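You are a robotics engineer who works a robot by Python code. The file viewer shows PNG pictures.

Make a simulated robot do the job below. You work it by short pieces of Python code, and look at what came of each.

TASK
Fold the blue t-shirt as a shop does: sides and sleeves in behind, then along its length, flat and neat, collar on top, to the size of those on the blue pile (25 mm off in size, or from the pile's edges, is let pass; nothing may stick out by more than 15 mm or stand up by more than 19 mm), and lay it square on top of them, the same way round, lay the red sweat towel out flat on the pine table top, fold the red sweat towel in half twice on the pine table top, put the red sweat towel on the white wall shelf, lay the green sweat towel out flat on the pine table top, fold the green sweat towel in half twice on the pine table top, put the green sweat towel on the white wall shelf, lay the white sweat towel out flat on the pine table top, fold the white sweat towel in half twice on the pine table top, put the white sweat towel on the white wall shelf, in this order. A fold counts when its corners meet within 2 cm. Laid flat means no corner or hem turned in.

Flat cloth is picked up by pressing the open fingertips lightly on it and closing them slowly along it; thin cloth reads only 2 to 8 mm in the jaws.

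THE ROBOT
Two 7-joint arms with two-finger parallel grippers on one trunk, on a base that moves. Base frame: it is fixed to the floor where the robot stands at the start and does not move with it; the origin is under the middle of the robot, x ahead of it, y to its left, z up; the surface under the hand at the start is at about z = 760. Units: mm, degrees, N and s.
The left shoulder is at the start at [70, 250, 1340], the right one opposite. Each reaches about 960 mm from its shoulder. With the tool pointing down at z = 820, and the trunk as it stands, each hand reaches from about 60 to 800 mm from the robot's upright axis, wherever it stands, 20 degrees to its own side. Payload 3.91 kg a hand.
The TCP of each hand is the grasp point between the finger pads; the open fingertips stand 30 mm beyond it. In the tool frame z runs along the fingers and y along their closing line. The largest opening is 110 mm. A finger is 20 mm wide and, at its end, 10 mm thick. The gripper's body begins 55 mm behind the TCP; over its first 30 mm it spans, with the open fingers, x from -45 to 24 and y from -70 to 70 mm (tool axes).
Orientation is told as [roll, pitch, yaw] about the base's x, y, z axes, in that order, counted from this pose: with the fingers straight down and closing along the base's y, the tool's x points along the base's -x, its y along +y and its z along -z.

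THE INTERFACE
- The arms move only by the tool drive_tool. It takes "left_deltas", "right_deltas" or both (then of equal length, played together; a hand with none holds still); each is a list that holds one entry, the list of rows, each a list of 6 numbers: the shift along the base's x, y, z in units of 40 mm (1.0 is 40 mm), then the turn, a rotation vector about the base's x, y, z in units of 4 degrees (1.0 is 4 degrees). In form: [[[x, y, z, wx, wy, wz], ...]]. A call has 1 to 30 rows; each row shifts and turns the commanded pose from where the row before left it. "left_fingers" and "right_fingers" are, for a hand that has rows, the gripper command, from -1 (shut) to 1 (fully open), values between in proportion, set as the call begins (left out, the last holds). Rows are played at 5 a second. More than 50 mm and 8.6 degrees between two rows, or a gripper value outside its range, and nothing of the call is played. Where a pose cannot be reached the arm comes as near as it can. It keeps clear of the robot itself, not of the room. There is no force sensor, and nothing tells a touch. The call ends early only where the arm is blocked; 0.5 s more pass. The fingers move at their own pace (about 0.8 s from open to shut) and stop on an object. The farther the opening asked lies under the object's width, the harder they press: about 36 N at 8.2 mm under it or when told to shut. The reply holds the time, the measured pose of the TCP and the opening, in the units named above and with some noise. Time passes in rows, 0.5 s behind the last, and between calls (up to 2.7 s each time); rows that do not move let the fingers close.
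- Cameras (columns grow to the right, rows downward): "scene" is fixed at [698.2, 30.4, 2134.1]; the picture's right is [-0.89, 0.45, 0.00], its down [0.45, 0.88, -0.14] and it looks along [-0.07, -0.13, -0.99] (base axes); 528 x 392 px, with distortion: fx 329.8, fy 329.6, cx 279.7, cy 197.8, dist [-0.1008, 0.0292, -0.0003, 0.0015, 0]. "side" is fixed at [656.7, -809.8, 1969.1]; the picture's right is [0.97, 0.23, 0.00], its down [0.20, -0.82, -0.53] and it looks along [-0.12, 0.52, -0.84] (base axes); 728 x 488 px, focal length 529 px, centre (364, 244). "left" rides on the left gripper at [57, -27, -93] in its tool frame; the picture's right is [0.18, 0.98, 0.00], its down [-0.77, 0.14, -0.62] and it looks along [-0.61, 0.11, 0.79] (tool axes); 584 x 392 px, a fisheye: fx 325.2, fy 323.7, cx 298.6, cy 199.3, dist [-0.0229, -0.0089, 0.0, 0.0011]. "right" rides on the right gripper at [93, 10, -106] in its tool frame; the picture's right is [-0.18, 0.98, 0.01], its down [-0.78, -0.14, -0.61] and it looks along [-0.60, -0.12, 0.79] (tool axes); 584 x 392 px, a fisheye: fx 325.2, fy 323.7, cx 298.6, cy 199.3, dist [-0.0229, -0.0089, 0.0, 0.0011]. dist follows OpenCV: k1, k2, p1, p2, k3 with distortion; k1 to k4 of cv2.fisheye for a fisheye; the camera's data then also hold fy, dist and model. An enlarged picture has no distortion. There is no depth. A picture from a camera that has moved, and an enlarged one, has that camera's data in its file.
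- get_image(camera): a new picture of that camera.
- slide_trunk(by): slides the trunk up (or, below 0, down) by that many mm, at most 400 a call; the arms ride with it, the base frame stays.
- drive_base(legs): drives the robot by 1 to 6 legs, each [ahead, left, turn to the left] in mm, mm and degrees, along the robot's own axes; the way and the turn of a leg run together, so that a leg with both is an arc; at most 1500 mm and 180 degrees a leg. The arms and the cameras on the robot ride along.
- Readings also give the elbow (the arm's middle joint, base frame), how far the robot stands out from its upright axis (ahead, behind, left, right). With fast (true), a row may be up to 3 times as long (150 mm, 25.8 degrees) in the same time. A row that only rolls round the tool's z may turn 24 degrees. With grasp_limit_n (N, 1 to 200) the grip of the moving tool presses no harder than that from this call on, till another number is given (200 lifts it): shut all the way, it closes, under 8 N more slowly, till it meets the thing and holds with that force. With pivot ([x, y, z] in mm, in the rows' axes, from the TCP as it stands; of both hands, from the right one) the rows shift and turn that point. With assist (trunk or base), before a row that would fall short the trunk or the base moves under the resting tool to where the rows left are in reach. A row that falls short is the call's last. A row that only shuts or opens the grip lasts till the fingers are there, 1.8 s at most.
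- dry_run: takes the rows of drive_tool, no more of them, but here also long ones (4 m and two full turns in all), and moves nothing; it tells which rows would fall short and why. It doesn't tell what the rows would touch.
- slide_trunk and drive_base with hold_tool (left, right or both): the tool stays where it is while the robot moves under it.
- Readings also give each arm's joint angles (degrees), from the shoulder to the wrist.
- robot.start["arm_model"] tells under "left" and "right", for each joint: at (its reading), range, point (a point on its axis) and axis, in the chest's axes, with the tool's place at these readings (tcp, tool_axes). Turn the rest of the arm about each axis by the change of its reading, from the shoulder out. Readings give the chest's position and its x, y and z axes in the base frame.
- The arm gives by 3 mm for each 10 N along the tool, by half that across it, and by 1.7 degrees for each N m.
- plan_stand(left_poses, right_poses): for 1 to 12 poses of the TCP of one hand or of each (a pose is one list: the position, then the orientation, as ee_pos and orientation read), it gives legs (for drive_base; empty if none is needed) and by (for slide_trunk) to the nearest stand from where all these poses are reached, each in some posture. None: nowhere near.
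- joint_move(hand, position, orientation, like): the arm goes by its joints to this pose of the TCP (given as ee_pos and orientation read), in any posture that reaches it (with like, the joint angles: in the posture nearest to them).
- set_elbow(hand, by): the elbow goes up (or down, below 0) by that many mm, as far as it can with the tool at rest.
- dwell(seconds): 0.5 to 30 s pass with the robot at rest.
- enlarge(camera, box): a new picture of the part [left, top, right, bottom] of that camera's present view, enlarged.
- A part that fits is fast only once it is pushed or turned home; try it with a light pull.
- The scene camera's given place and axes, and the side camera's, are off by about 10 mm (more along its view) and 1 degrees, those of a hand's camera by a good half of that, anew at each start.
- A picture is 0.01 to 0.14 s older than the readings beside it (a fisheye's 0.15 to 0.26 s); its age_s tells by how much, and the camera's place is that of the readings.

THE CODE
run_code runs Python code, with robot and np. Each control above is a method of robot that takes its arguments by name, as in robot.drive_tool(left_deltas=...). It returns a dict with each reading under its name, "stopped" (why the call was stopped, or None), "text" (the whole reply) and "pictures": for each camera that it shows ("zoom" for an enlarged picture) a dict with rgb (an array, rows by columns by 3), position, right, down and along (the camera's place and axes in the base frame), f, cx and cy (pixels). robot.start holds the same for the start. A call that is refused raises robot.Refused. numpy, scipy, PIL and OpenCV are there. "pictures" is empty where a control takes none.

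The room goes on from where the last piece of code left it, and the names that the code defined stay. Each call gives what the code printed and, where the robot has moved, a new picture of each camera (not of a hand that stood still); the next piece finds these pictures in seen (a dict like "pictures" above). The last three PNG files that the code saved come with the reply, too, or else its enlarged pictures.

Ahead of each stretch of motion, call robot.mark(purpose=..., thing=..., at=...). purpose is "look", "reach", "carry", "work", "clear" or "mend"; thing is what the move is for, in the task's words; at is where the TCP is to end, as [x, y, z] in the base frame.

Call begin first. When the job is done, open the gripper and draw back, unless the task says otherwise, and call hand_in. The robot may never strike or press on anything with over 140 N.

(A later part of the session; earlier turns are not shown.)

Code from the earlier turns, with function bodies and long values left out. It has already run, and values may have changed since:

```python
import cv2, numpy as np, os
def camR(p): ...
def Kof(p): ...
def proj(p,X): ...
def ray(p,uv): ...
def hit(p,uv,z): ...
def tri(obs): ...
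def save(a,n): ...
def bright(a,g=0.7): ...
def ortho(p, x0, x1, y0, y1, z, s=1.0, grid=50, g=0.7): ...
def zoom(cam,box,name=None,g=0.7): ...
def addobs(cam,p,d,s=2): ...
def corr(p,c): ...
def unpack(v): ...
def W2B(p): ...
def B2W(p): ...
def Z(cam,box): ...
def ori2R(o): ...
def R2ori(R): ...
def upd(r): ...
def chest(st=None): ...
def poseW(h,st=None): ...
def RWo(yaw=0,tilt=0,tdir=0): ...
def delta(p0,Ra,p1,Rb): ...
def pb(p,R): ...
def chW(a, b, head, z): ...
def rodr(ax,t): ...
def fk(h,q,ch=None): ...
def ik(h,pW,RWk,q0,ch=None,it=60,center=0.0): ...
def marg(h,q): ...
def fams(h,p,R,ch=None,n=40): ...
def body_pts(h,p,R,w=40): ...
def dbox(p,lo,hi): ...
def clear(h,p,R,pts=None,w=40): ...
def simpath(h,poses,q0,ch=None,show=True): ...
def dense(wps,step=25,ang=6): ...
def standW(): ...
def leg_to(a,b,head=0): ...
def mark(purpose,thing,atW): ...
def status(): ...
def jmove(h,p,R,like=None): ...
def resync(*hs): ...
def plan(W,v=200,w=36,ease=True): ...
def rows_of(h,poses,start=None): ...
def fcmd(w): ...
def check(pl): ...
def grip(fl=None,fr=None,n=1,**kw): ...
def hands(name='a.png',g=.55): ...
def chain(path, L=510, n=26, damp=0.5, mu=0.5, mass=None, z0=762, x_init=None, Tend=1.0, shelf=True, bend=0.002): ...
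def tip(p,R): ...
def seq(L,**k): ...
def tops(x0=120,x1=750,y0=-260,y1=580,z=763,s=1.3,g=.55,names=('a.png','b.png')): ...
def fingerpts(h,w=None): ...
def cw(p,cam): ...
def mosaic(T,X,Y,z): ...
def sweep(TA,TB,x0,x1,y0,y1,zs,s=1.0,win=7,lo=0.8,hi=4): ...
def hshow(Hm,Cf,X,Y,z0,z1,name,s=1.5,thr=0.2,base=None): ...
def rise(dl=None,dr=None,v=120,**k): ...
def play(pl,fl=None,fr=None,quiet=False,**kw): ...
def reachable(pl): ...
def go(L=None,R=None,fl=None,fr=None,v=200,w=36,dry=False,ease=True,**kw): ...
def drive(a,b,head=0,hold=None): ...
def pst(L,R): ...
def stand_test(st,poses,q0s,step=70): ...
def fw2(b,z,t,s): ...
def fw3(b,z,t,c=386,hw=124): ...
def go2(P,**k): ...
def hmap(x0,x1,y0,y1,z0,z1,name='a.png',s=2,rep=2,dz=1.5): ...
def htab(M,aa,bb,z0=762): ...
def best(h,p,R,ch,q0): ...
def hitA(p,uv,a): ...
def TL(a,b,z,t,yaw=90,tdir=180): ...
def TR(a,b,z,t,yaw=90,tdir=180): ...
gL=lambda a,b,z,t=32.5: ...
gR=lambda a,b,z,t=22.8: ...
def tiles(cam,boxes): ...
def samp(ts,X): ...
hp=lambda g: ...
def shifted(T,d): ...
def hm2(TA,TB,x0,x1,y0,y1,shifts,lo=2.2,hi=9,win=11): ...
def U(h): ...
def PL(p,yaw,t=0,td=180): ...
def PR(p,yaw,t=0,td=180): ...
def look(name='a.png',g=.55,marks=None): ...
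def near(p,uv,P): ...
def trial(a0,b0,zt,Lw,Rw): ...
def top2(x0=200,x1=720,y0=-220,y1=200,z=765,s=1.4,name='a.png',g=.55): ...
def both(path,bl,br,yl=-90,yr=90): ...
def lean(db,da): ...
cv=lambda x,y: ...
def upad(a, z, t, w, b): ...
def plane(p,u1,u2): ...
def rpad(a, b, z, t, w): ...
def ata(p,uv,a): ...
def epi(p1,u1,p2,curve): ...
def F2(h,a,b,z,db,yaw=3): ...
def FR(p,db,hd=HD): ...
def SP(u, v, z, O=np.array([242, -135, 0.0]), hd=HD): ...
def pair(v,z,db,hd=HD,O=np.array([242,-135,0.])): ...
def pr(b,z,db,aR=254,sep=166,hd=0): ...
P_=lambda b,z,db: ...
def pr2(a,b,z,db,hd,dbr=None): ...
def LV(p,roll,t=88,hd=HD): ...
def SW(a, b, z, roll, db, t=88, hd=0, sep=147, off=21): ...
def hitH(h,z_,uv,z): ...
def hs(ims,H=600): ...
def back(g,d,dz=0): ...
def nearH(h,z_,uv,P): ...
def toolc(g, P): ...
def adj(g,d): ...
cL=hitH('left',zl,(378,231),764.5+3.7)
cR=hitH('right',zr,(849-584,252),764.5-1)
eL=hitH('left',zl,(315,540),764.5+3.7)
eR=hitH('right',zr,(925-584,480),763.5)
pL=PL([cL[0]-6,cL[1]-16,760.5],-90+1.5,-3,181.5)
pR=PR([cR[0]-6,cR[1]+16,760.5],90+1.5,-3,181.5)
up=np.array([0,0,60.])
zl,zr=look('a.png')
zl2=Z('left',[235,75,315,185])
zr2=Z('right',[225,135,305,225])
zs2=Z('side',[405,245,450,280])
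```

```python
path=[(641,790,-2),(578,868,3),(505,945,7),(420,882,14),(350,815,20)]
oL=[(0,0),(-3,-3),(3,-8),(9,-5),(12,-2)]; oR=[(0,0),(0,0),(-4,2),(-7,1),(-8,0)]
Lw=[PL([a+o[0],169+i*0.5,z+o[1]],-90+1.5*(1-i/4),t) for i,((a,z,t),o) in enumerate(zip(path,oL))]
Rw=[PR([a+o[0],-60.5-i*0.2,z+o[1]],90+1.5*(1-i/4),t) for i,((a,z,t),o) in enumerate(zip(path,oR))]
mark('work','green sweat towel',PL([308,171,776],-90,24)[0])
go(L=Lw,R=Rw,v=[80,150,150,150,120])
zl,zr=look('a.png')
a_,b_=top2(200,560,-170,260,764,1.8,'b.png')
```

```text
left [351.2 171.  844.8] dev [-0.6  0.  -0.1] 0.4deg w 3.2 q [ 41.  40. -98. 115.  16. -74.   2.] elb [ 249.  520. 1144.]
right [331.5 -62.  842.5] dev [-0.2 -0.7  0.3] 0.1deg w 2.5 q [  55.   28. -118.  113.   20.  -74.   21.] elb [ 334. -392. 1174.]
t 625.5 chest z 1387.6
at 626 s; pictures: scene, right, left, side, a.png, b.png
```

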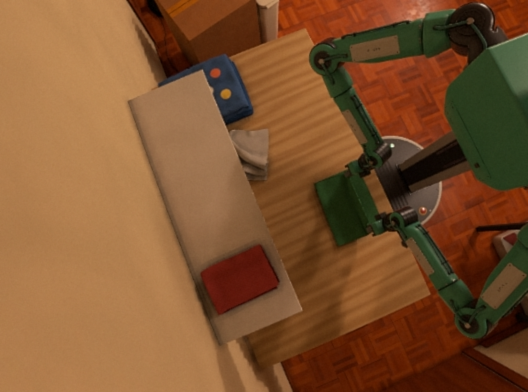

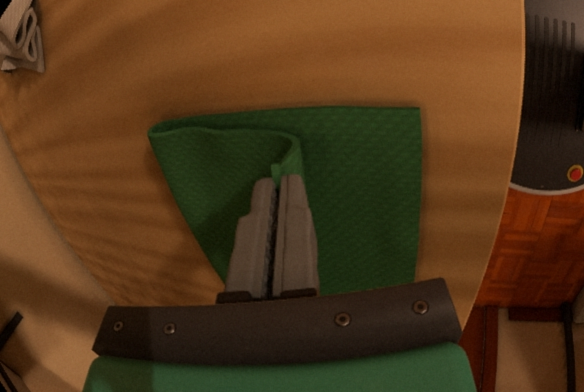

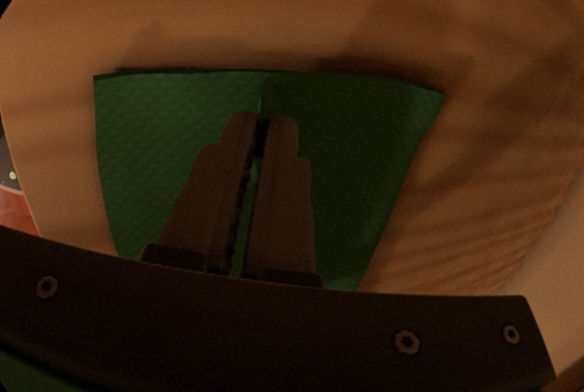

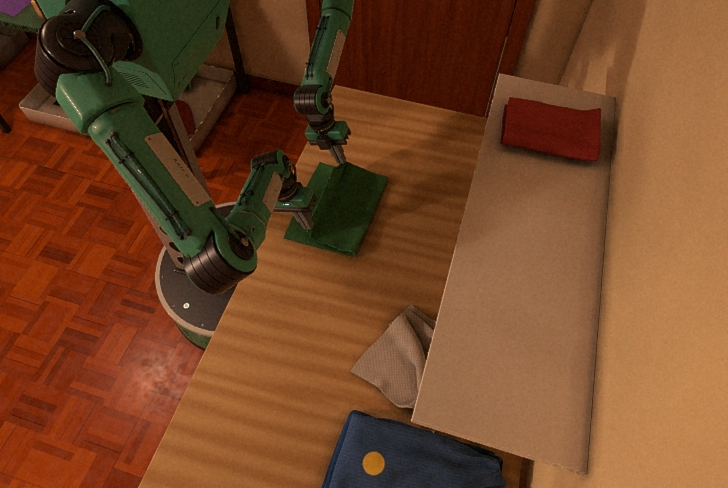

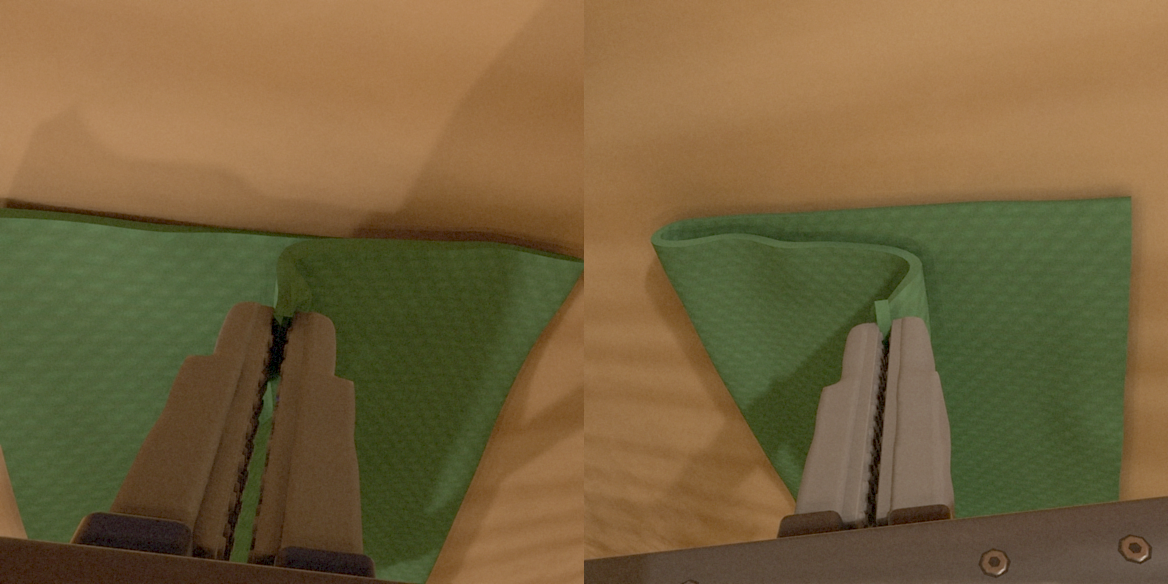

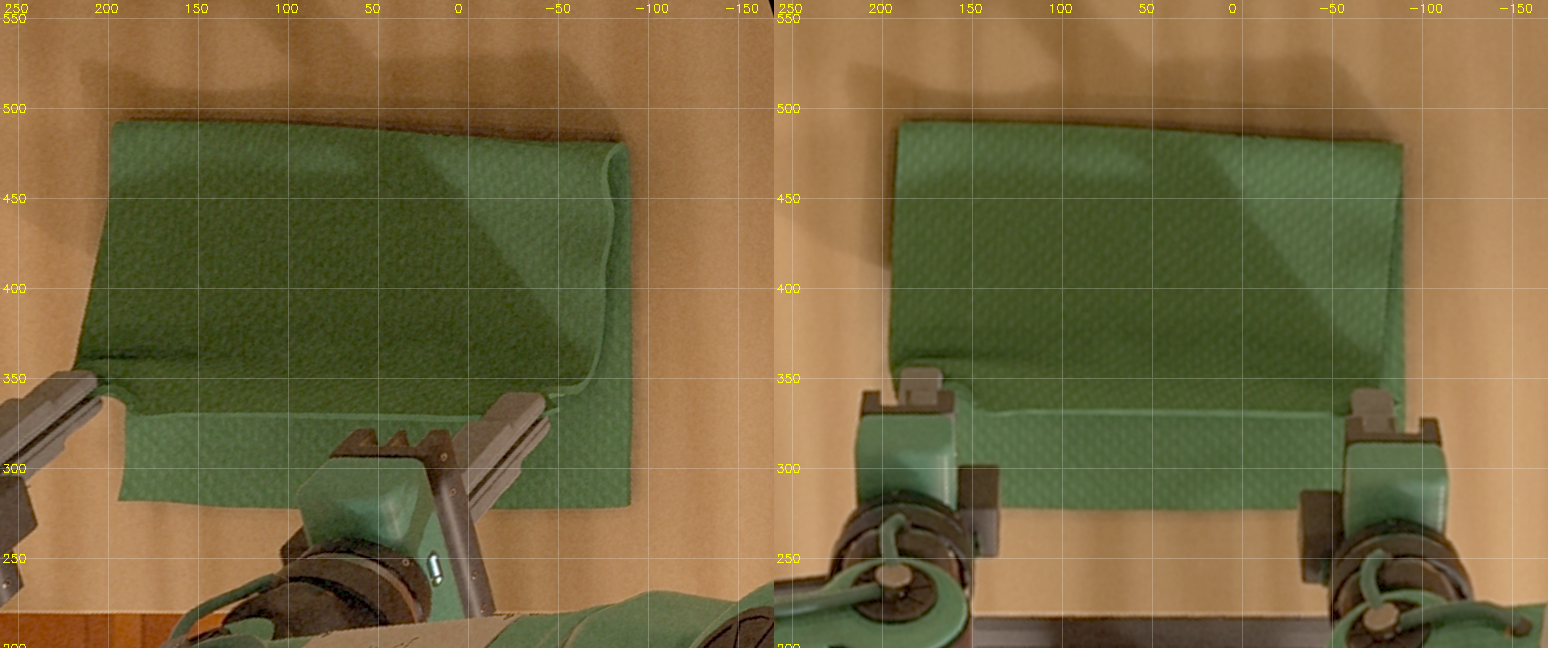

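```python
zl0=Z('left',[60,30,200,170]); save(bright(zl0['rgb'],.5),'a.png')
zl2=Z('left',[220,70,310,190]); zr2=Z('right',[235,120,325,220]); zs2=Z('side',[290,200,340,245]); zs3=Z('side',[320,140,365,185])
save(hs([bright(zl2['rgb'],.35),bright(zr2['rgb'],.45)],584),'b.png'); save(hs([bright(zs3['rgb'],.45),bright(zs2['rgb'],.45)],488),'c.png')
nR=hitH('right',zr,(1131-584,198),763.5); print(nR, hitH('right',zr,(652-584,240),770))
```

```text
[273.4 -87.6 763.5] [480.7 -80.5 770. ]
at 626 s; pictures: a.png, b.png, c.png
```

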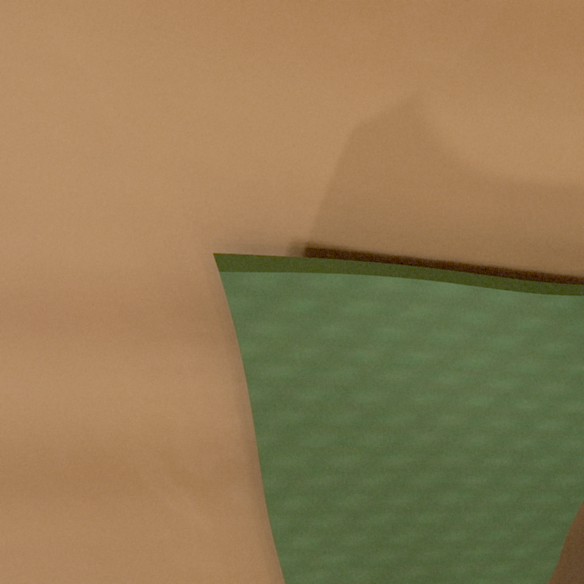

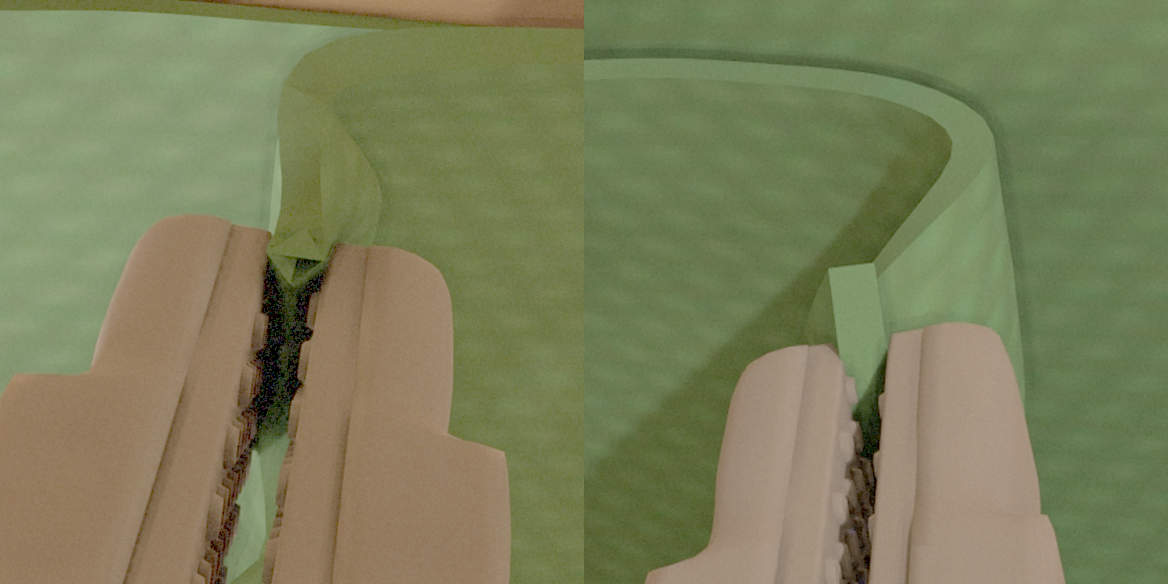

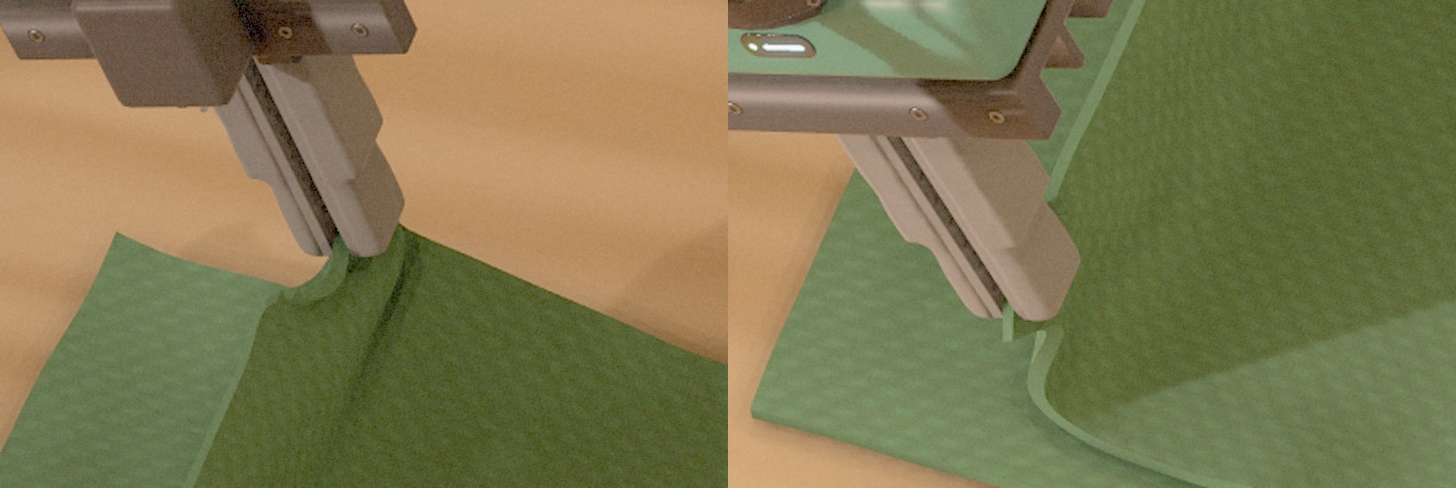

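```python
nL=hitH('left',zl0,(219,271),768.2); print(nL)
Lw=[PL([325,170,792],-90,24),PL([302,169.5,778],-90,28)]; Rw=[PR([305,-63,792],90,24),PR([284,-63.5,778],90,28)]
go(L=Lw,R=Rw,v=60)
zl,zr=look('a.png')
a_,b_=top2(220,520,-140,230,767,2.2,'b.png')
```

```text
[288.6 178.8 768.2]
left [288.2 169.9 807.4] dev [ 0.3  0.4 -0.8] 0.2deg w 3.1 q [  32.   39. -104.  114.   -5.  -75.   12.] elb [ 209.  515. 1111.]
right [270.5 -64.1 804.2] dev [ 0.6 -0.6  0.7] 0.3deg w 2.5 q [  46.   26. -123.  112.    2.  -81.   29.] elb [ 298. -381. 1124.]
t 628.3 chest z 1387.3
at 628 s; pictures: scene, right, left, side, a.png, b.png
```

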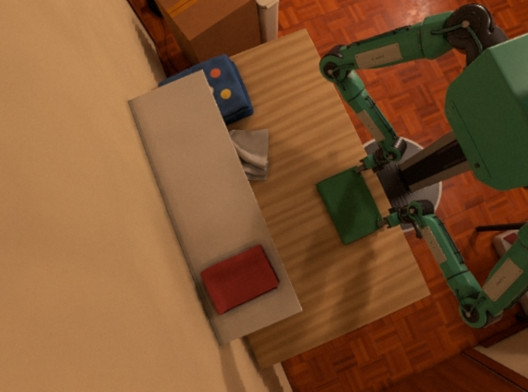

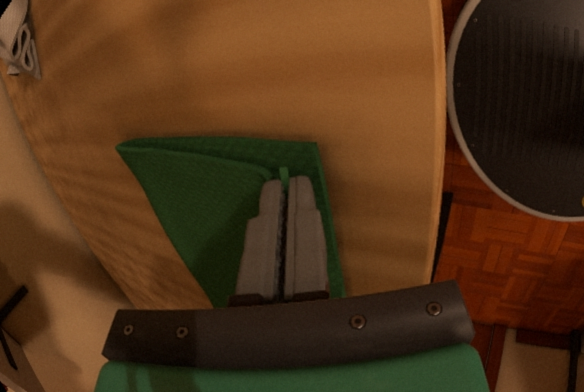

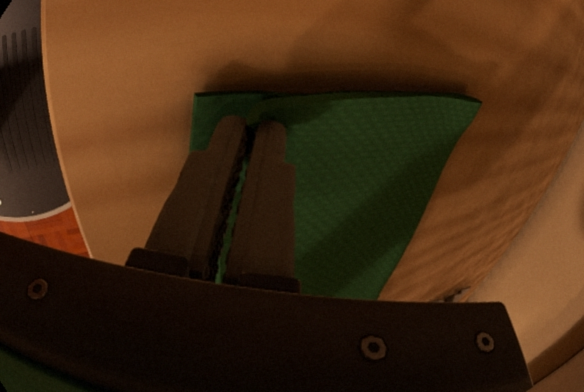

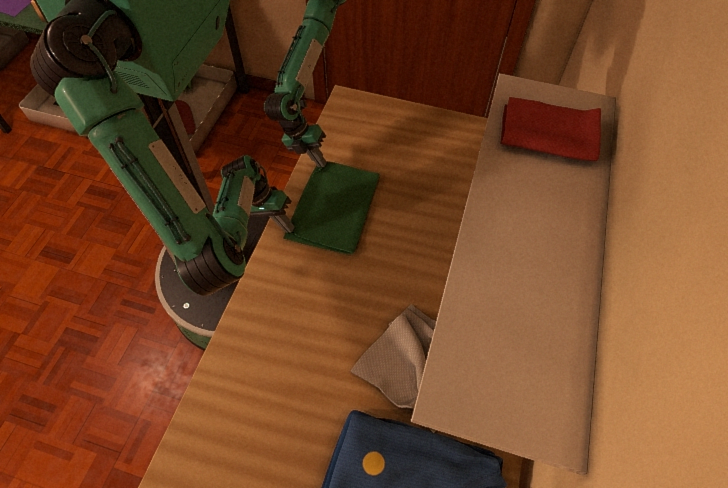

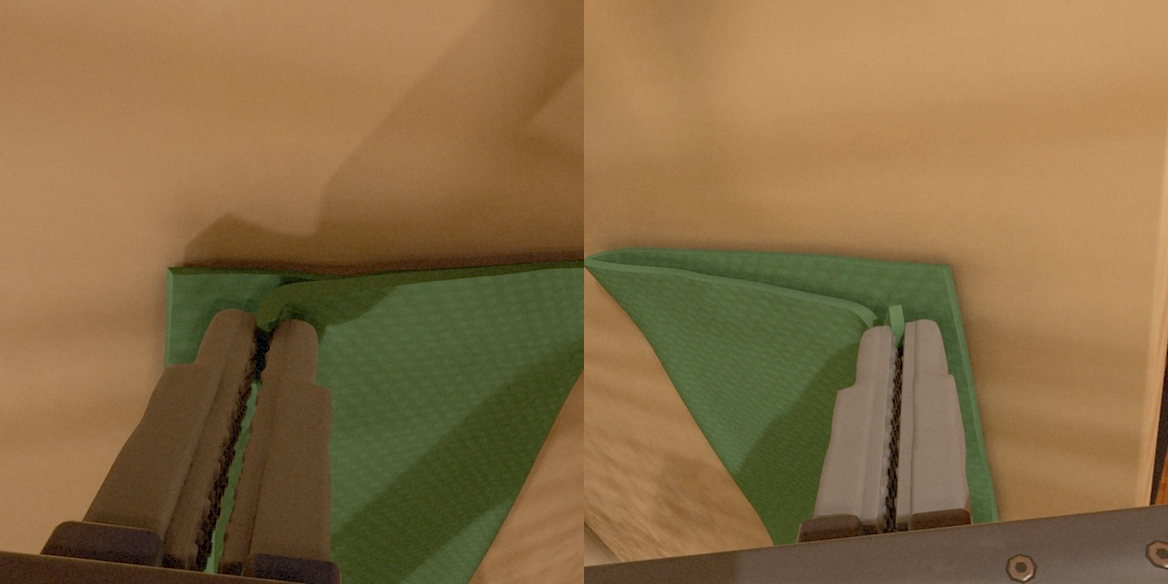

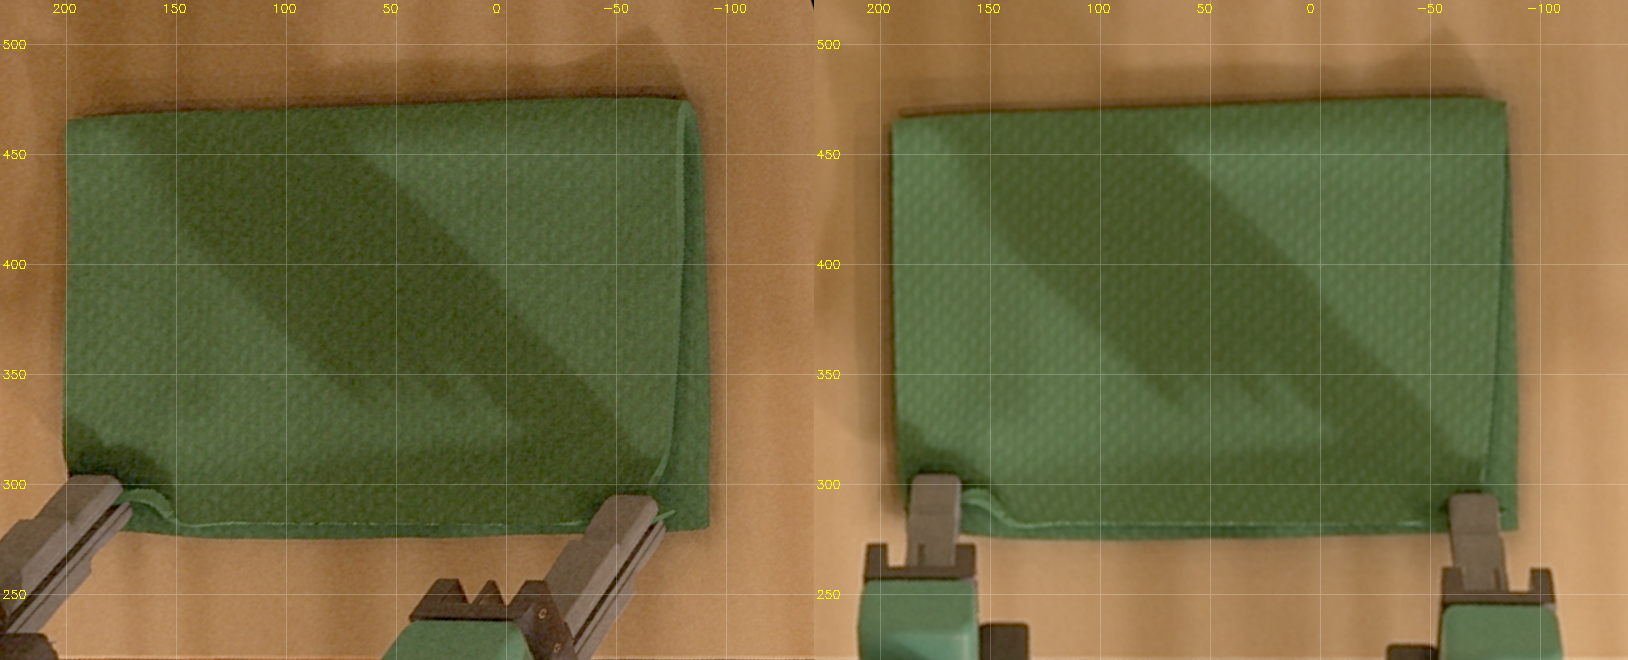

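```python
Lp=[(335,168,850,22),(400,165,922,14),(470,163,935,9),(435,162,880,14),(378,161,815,21),(338,161,790,25),(319,161,779,28)]
Rp=[(315,-64,852,22),(378,-67,932,14),(445,-70,948,9),(402,-71,888,14),(340,-72,816,21),(298,-72,790,25),(279,-72,779,28)]
mark('mend','green sweat towel',PL([315,161,776],-90,28)[0])
go(L=[PL(p[:3],-90,p[3]) for p in Lp],R=[PR(p[:3],90,p[3]) for p in Rp],v=[130,150,130,130,130,90,60])
zl,zr=look('a.png')
a_,b_=top2(220,520,-140,230,767,2.2,'b.png')
```

```text
left [304.9 161.8 809. ] dev [-0.   0.8 -0.2] 0.3deg w 3.0 q [  32.   38. -101.  113.   -3.  -75.   10.] elb [ 212.  508. 1107.]
right [265.1 -72.5 805.2] dev [ 0.1 -0.5  0.7] 0.3deg w 2.5 q [  44.   28. -122.  113.    0.  -81.   28.] elb [ 287. -393. 1121.]
t 633.3 chest z 1386.6
at 633 s; pictures: scene, right, left, side, a.png, b.png
```

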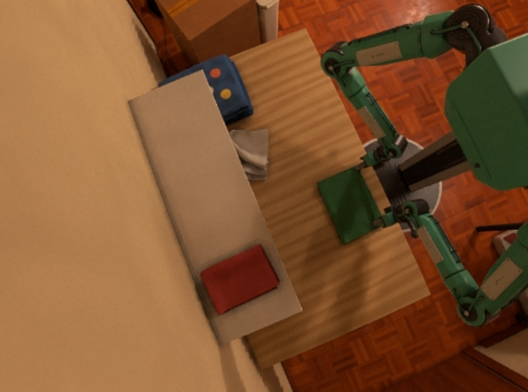

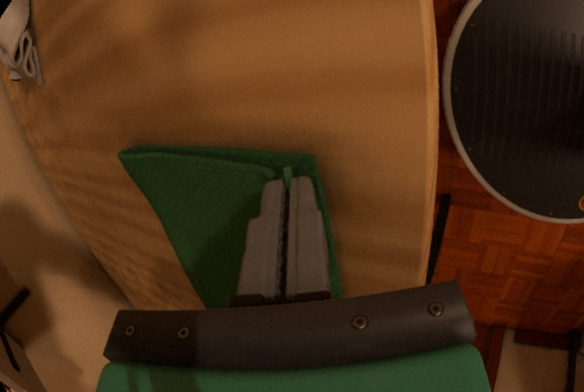

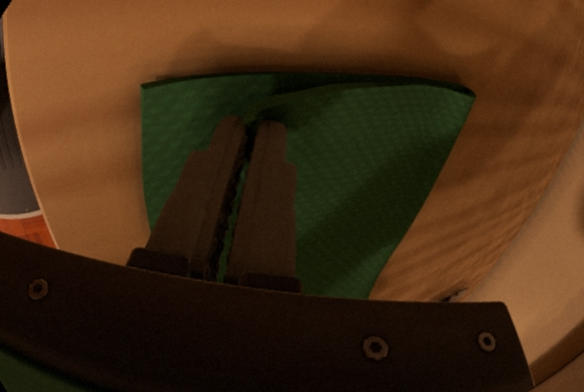

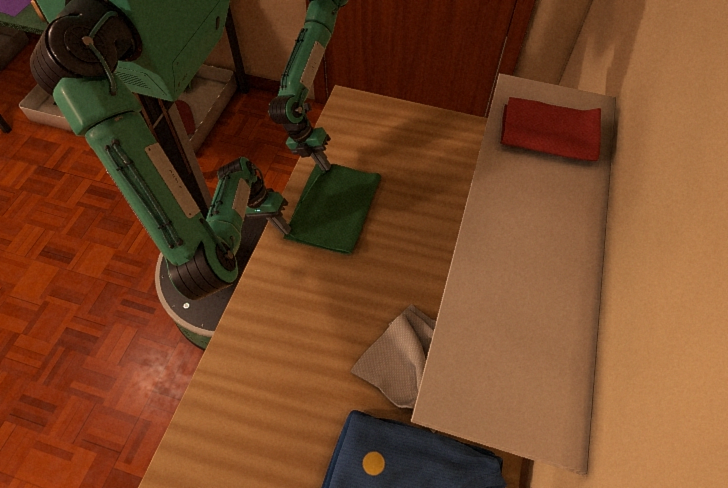

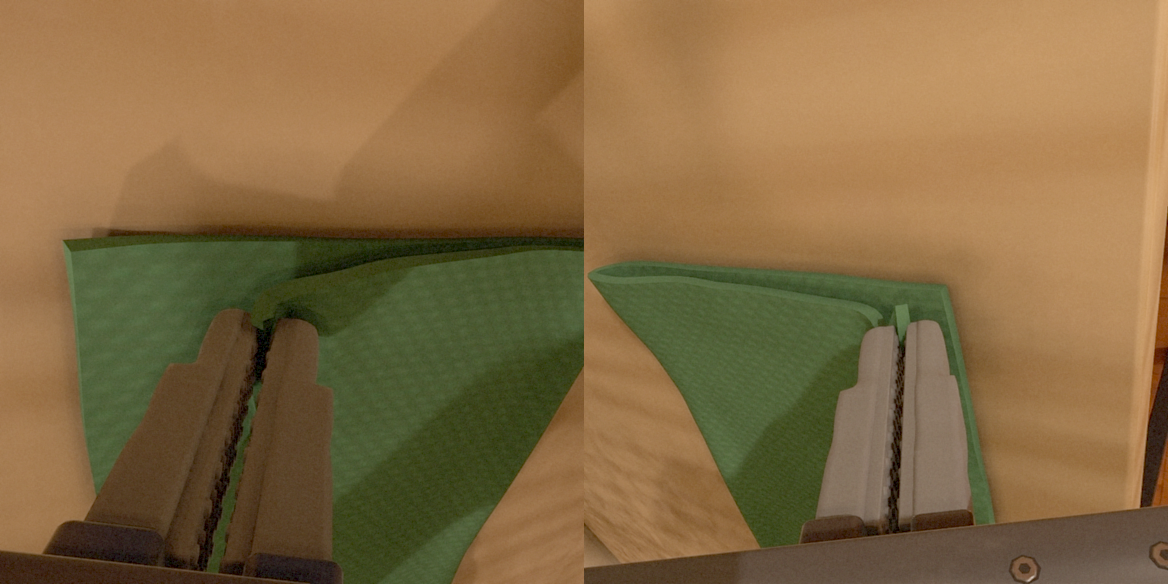

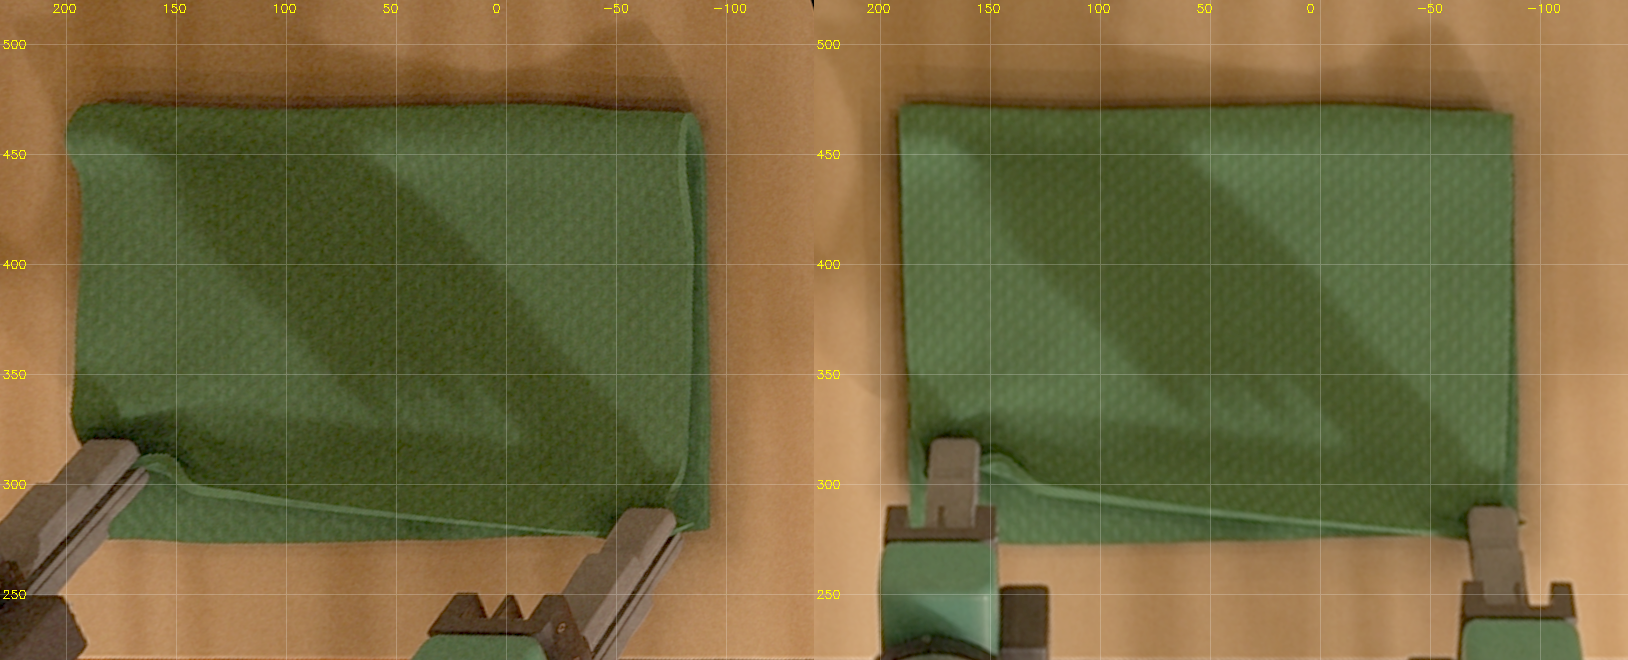

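```python
mark('work','green sweat towel',PL([313,162,777],-90,28)[0])
go(L=[PL([313,162,777],-90,28)],R=[PR([281,-72,777],90,28)],v=25)
mark('clear','green sweat towel',PL([305,162,815],-90,22)[0])
play({'left':[PL([313,162,779],-90,28),PL([312,162,782],-90,28),PL([310,162,790],-90,27),PL([307,162,803],-90,25),PL([305,162,815],-90,22)],
      'right':[PR([281,-72,779],90,28),PR([281,-72,782],90,28),PR([281,-72,790],90,27),PR([282,-72,803],90,25),PR([285,-72,815],90,22)]},fl=30,fr=28)
zl,zr=look('a.png')
a_,b_=top2(220,520,-140,230,767,2.2,'b.png')
```

```text
left [299.1 162.6 807.1] dev [ 0.2  0.6 -0.1] 0.3deg w 3.0 q [  31.   38. -101.  113.   -4.  -75.   10.] elb [ 209.  509. 1106.]
right [267.9 -72.9 803.5] dev [ 1.  -0.9  1. ] 0.3deg w 2.5 q [  44.   28. -122.  113.    1.  -81.   28.] elb [ 287. -393. 1121.]
t 634.1 chest z 1386.6
left [293.2 163.1 845.8] dev [-0.6  1.1 -0.7] 0.2deg w 30.0 q [ 34.  40. -99. 120.   6. -79.   6.] elb [ 217.  519. 1121.]
right [274.9 -72.3 842.8] dev [ 1.1 -0.3  1. ] 0.2deg w 28.5 q [  49.   30. -119.  119.   10.  -81.   24.] elb [ 304. -405. 1146.]
t 635.6 chest z 1387.1
at 636 s; pictures: scene, right, left, side, a.png, b.png
```

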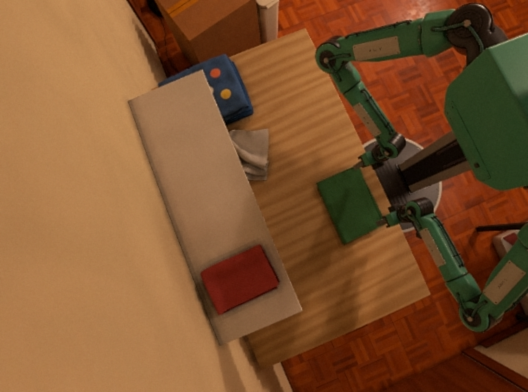

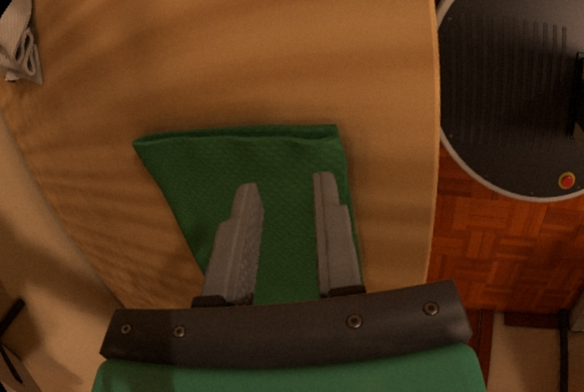

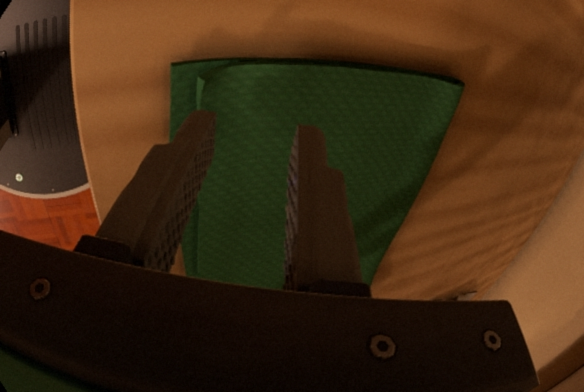

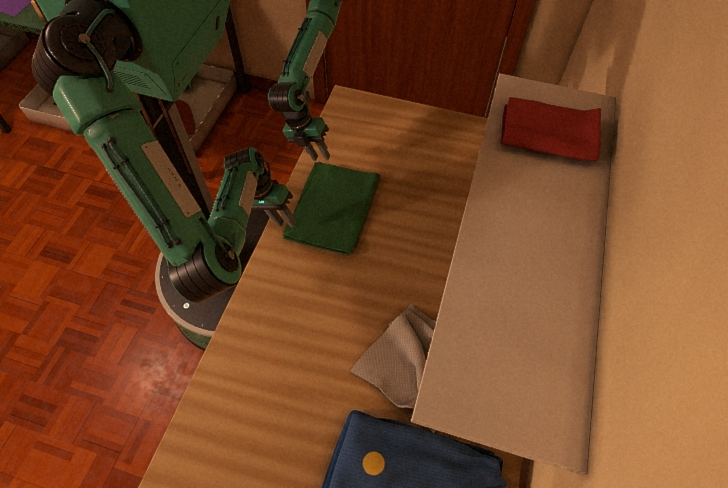

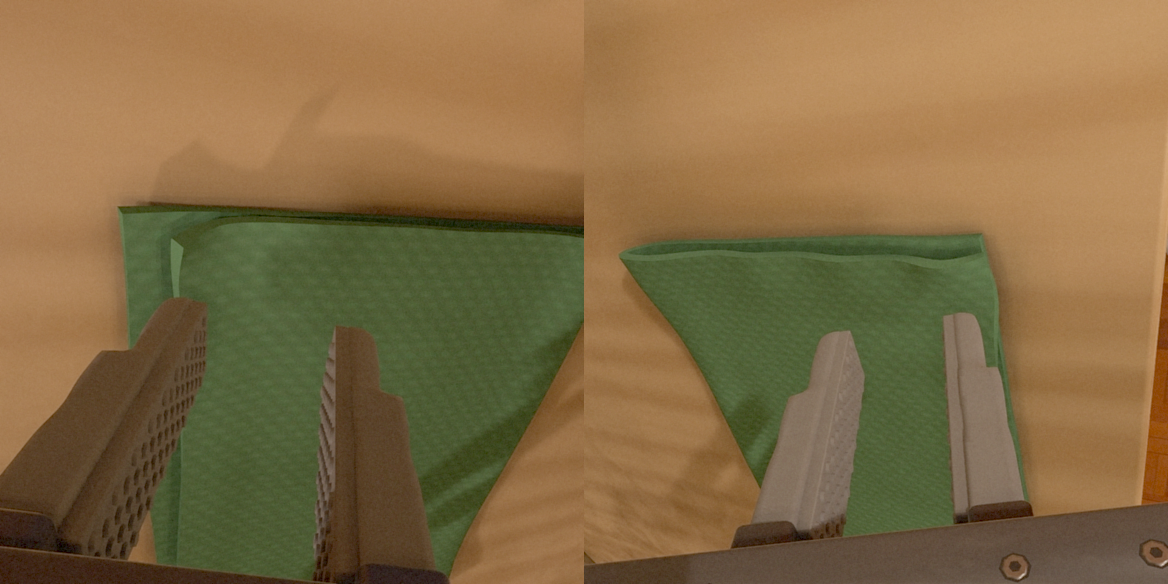

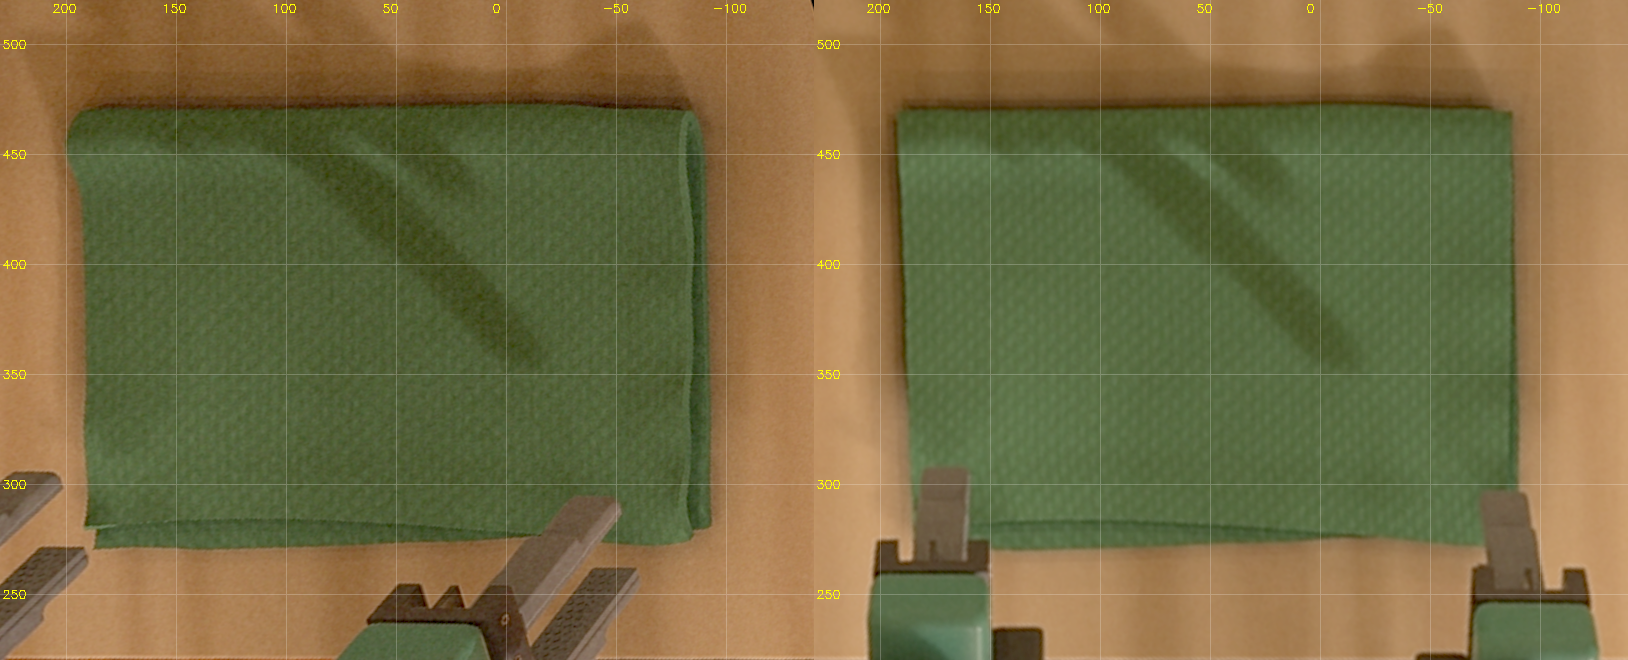

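```python
zl2=Z('left',[155,45,245,125]); zs2=Z('side',[300,150,340,180]); zr2=Z('right',[290,105,370,185]); zs3=Z('side',[275,220,315,250])
save(hs([bright(zl2['rgb'],.4),bright(zr2['rgb'],.45)],584),'a.png'); save(hs([bright(zs2['rgb'],.45),bright(zs3['rgb'],.45)],488),'b.png')
```

```text
at 636 s; pictures: a.png, b.png
```

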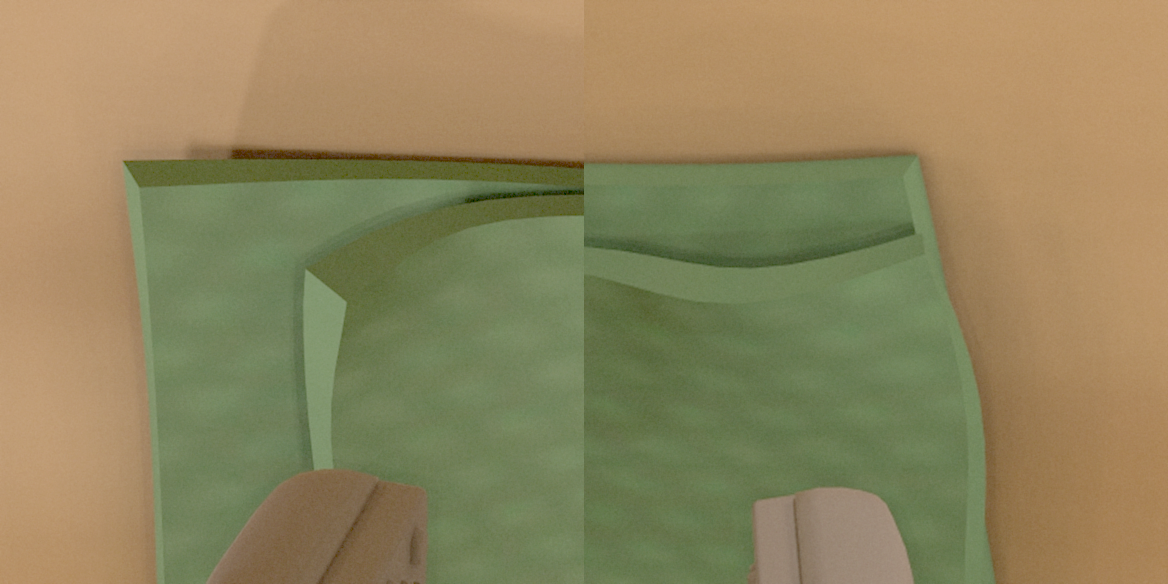

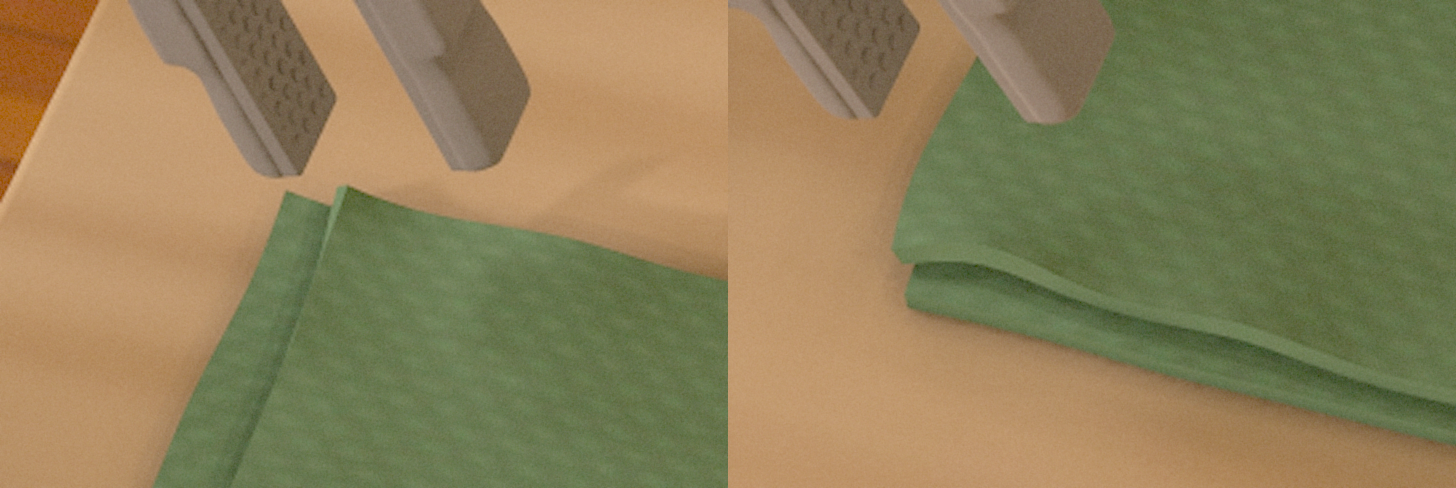

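```python
def pair(h,zh,zs_,ub,sb,ut,st,zb=764.5):
    # top corner relative to bottom corner, both rays shifted so that they meet at the bottom corner
    Hb=hit(zh,ub,zb); Sb=hit(zs_,sb,zb); q=dict(zs_); q['position']=np.array(zs_['position'])+Hb-Sb
    X,e=tri([(zh,ut),(q,st)]); return Sb,X-Hb,e
print('left',pair('left',zl2,zs2,(140,187),(287,192),(346,302),(348,186)))
print('right',pair('right',zr2,zs3,(904-584,182),(906-728,298),(924-584,255),(893-728,247)))
print(hitH('left',zl2,(140,187),768.2),hitH('right',zr2,(320,182),763.5))
```

```text
left (array([269.7, 189.5, 764.5]), array([14.5, -4.5, 11.5]), [array([-0.4,  0.2]), array([ 0.2, -0. ])])
right (array([279.5, -90.4, 764.5]), array([-3.3,  4.3,  6.7]), [array([-0.5,  8.2]), array([-1.2,  4. ])])
[275.1 177.3 768.2] [273.9 -85.8 763.5]
at 636 s; pictures: none, as the robot has not moved
```

```python
u=U(-20); Pin=np.array([303.2,160.4,768.])
def pin(P,w,lam=4): # left pose from the inner pad's edge
    return PL(np.array(P,float)-u*w/2*np.cos(np.radians(lam))-[0,0,w/2*np.sin(np.radians(lam))],-110,lam,160)
mark('mend','green sweat towel',pin(Pin,24)[0])
go(L=[pin(Pin+[0,0,22],24,6),pin(Pin,24)],fl=24,v=[80,30])
zl2=Z('left',[190,50,340,200]); save(bright(zl2['rgb'],.4),'a.png')
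```

```text
left [289.8 166.1 800.4] dev [-0.2  0.9 -0.4] 0.2deg w 24.1 q [  42.   38. -104.  111.   31.  -67.  -20.] elb [ 256.  509. 1140.]
t 637.7 chest z 1387.3
at 638 s; pictures: scene, left, side, a.png
```

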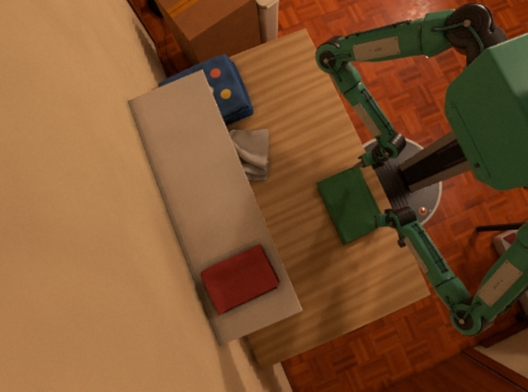

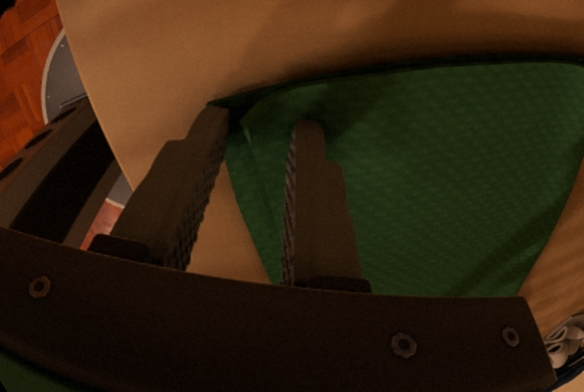

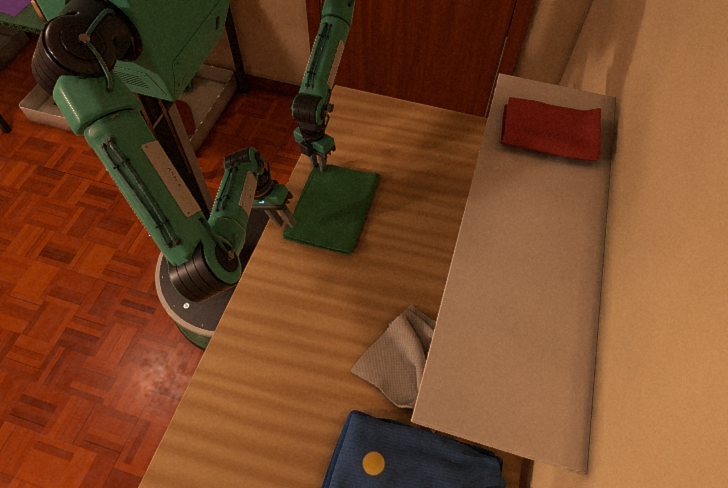

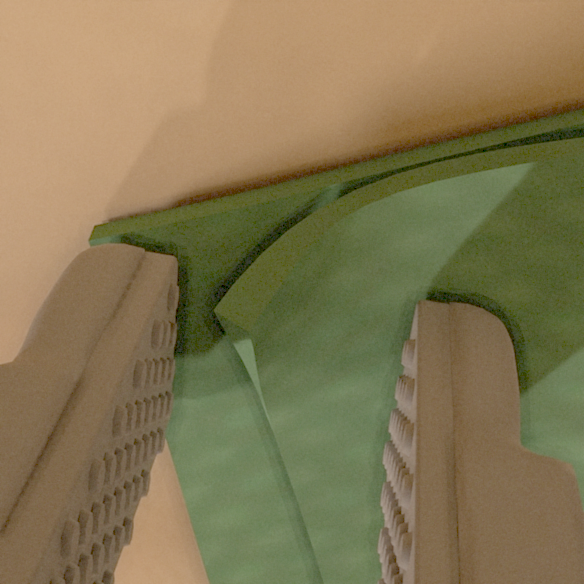

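```python
play({'left':[pin(Pin,13)]},fl=13,grasp_limit_n=30)
zl1=Z('left',[190,50,340,200])
play({'left':[pin(Pin,2.6)]*2},fl=0,grasp_limit_n=30)
zl2=Z('left',[190,50,340,200]); save(hs([bright(zl1['rgb'],.4),bright(zl2['rgb'],.4)],584),'a.png')
```

```text
left [294.9 164.  800.7] dev [-0.2  0.7 -0.5] 0.1deg w 12.6 q [  42.   38. -104.  110.   31.  -67.  -20.] elb [ 258.  507. 1141.]
t 638.4 chest z 1387.3
left [299.7 162.4 801.9] dev [-0.3  0.9  0.4] 0.0deg w 2.6 q [  42.   38. -103.  110.   32.  -67.  -20.] elb [ 261.  505. 1141.]
t 639.0 chest z 1387.3
at 639 s; pictures: scene, left, side, a.png
```

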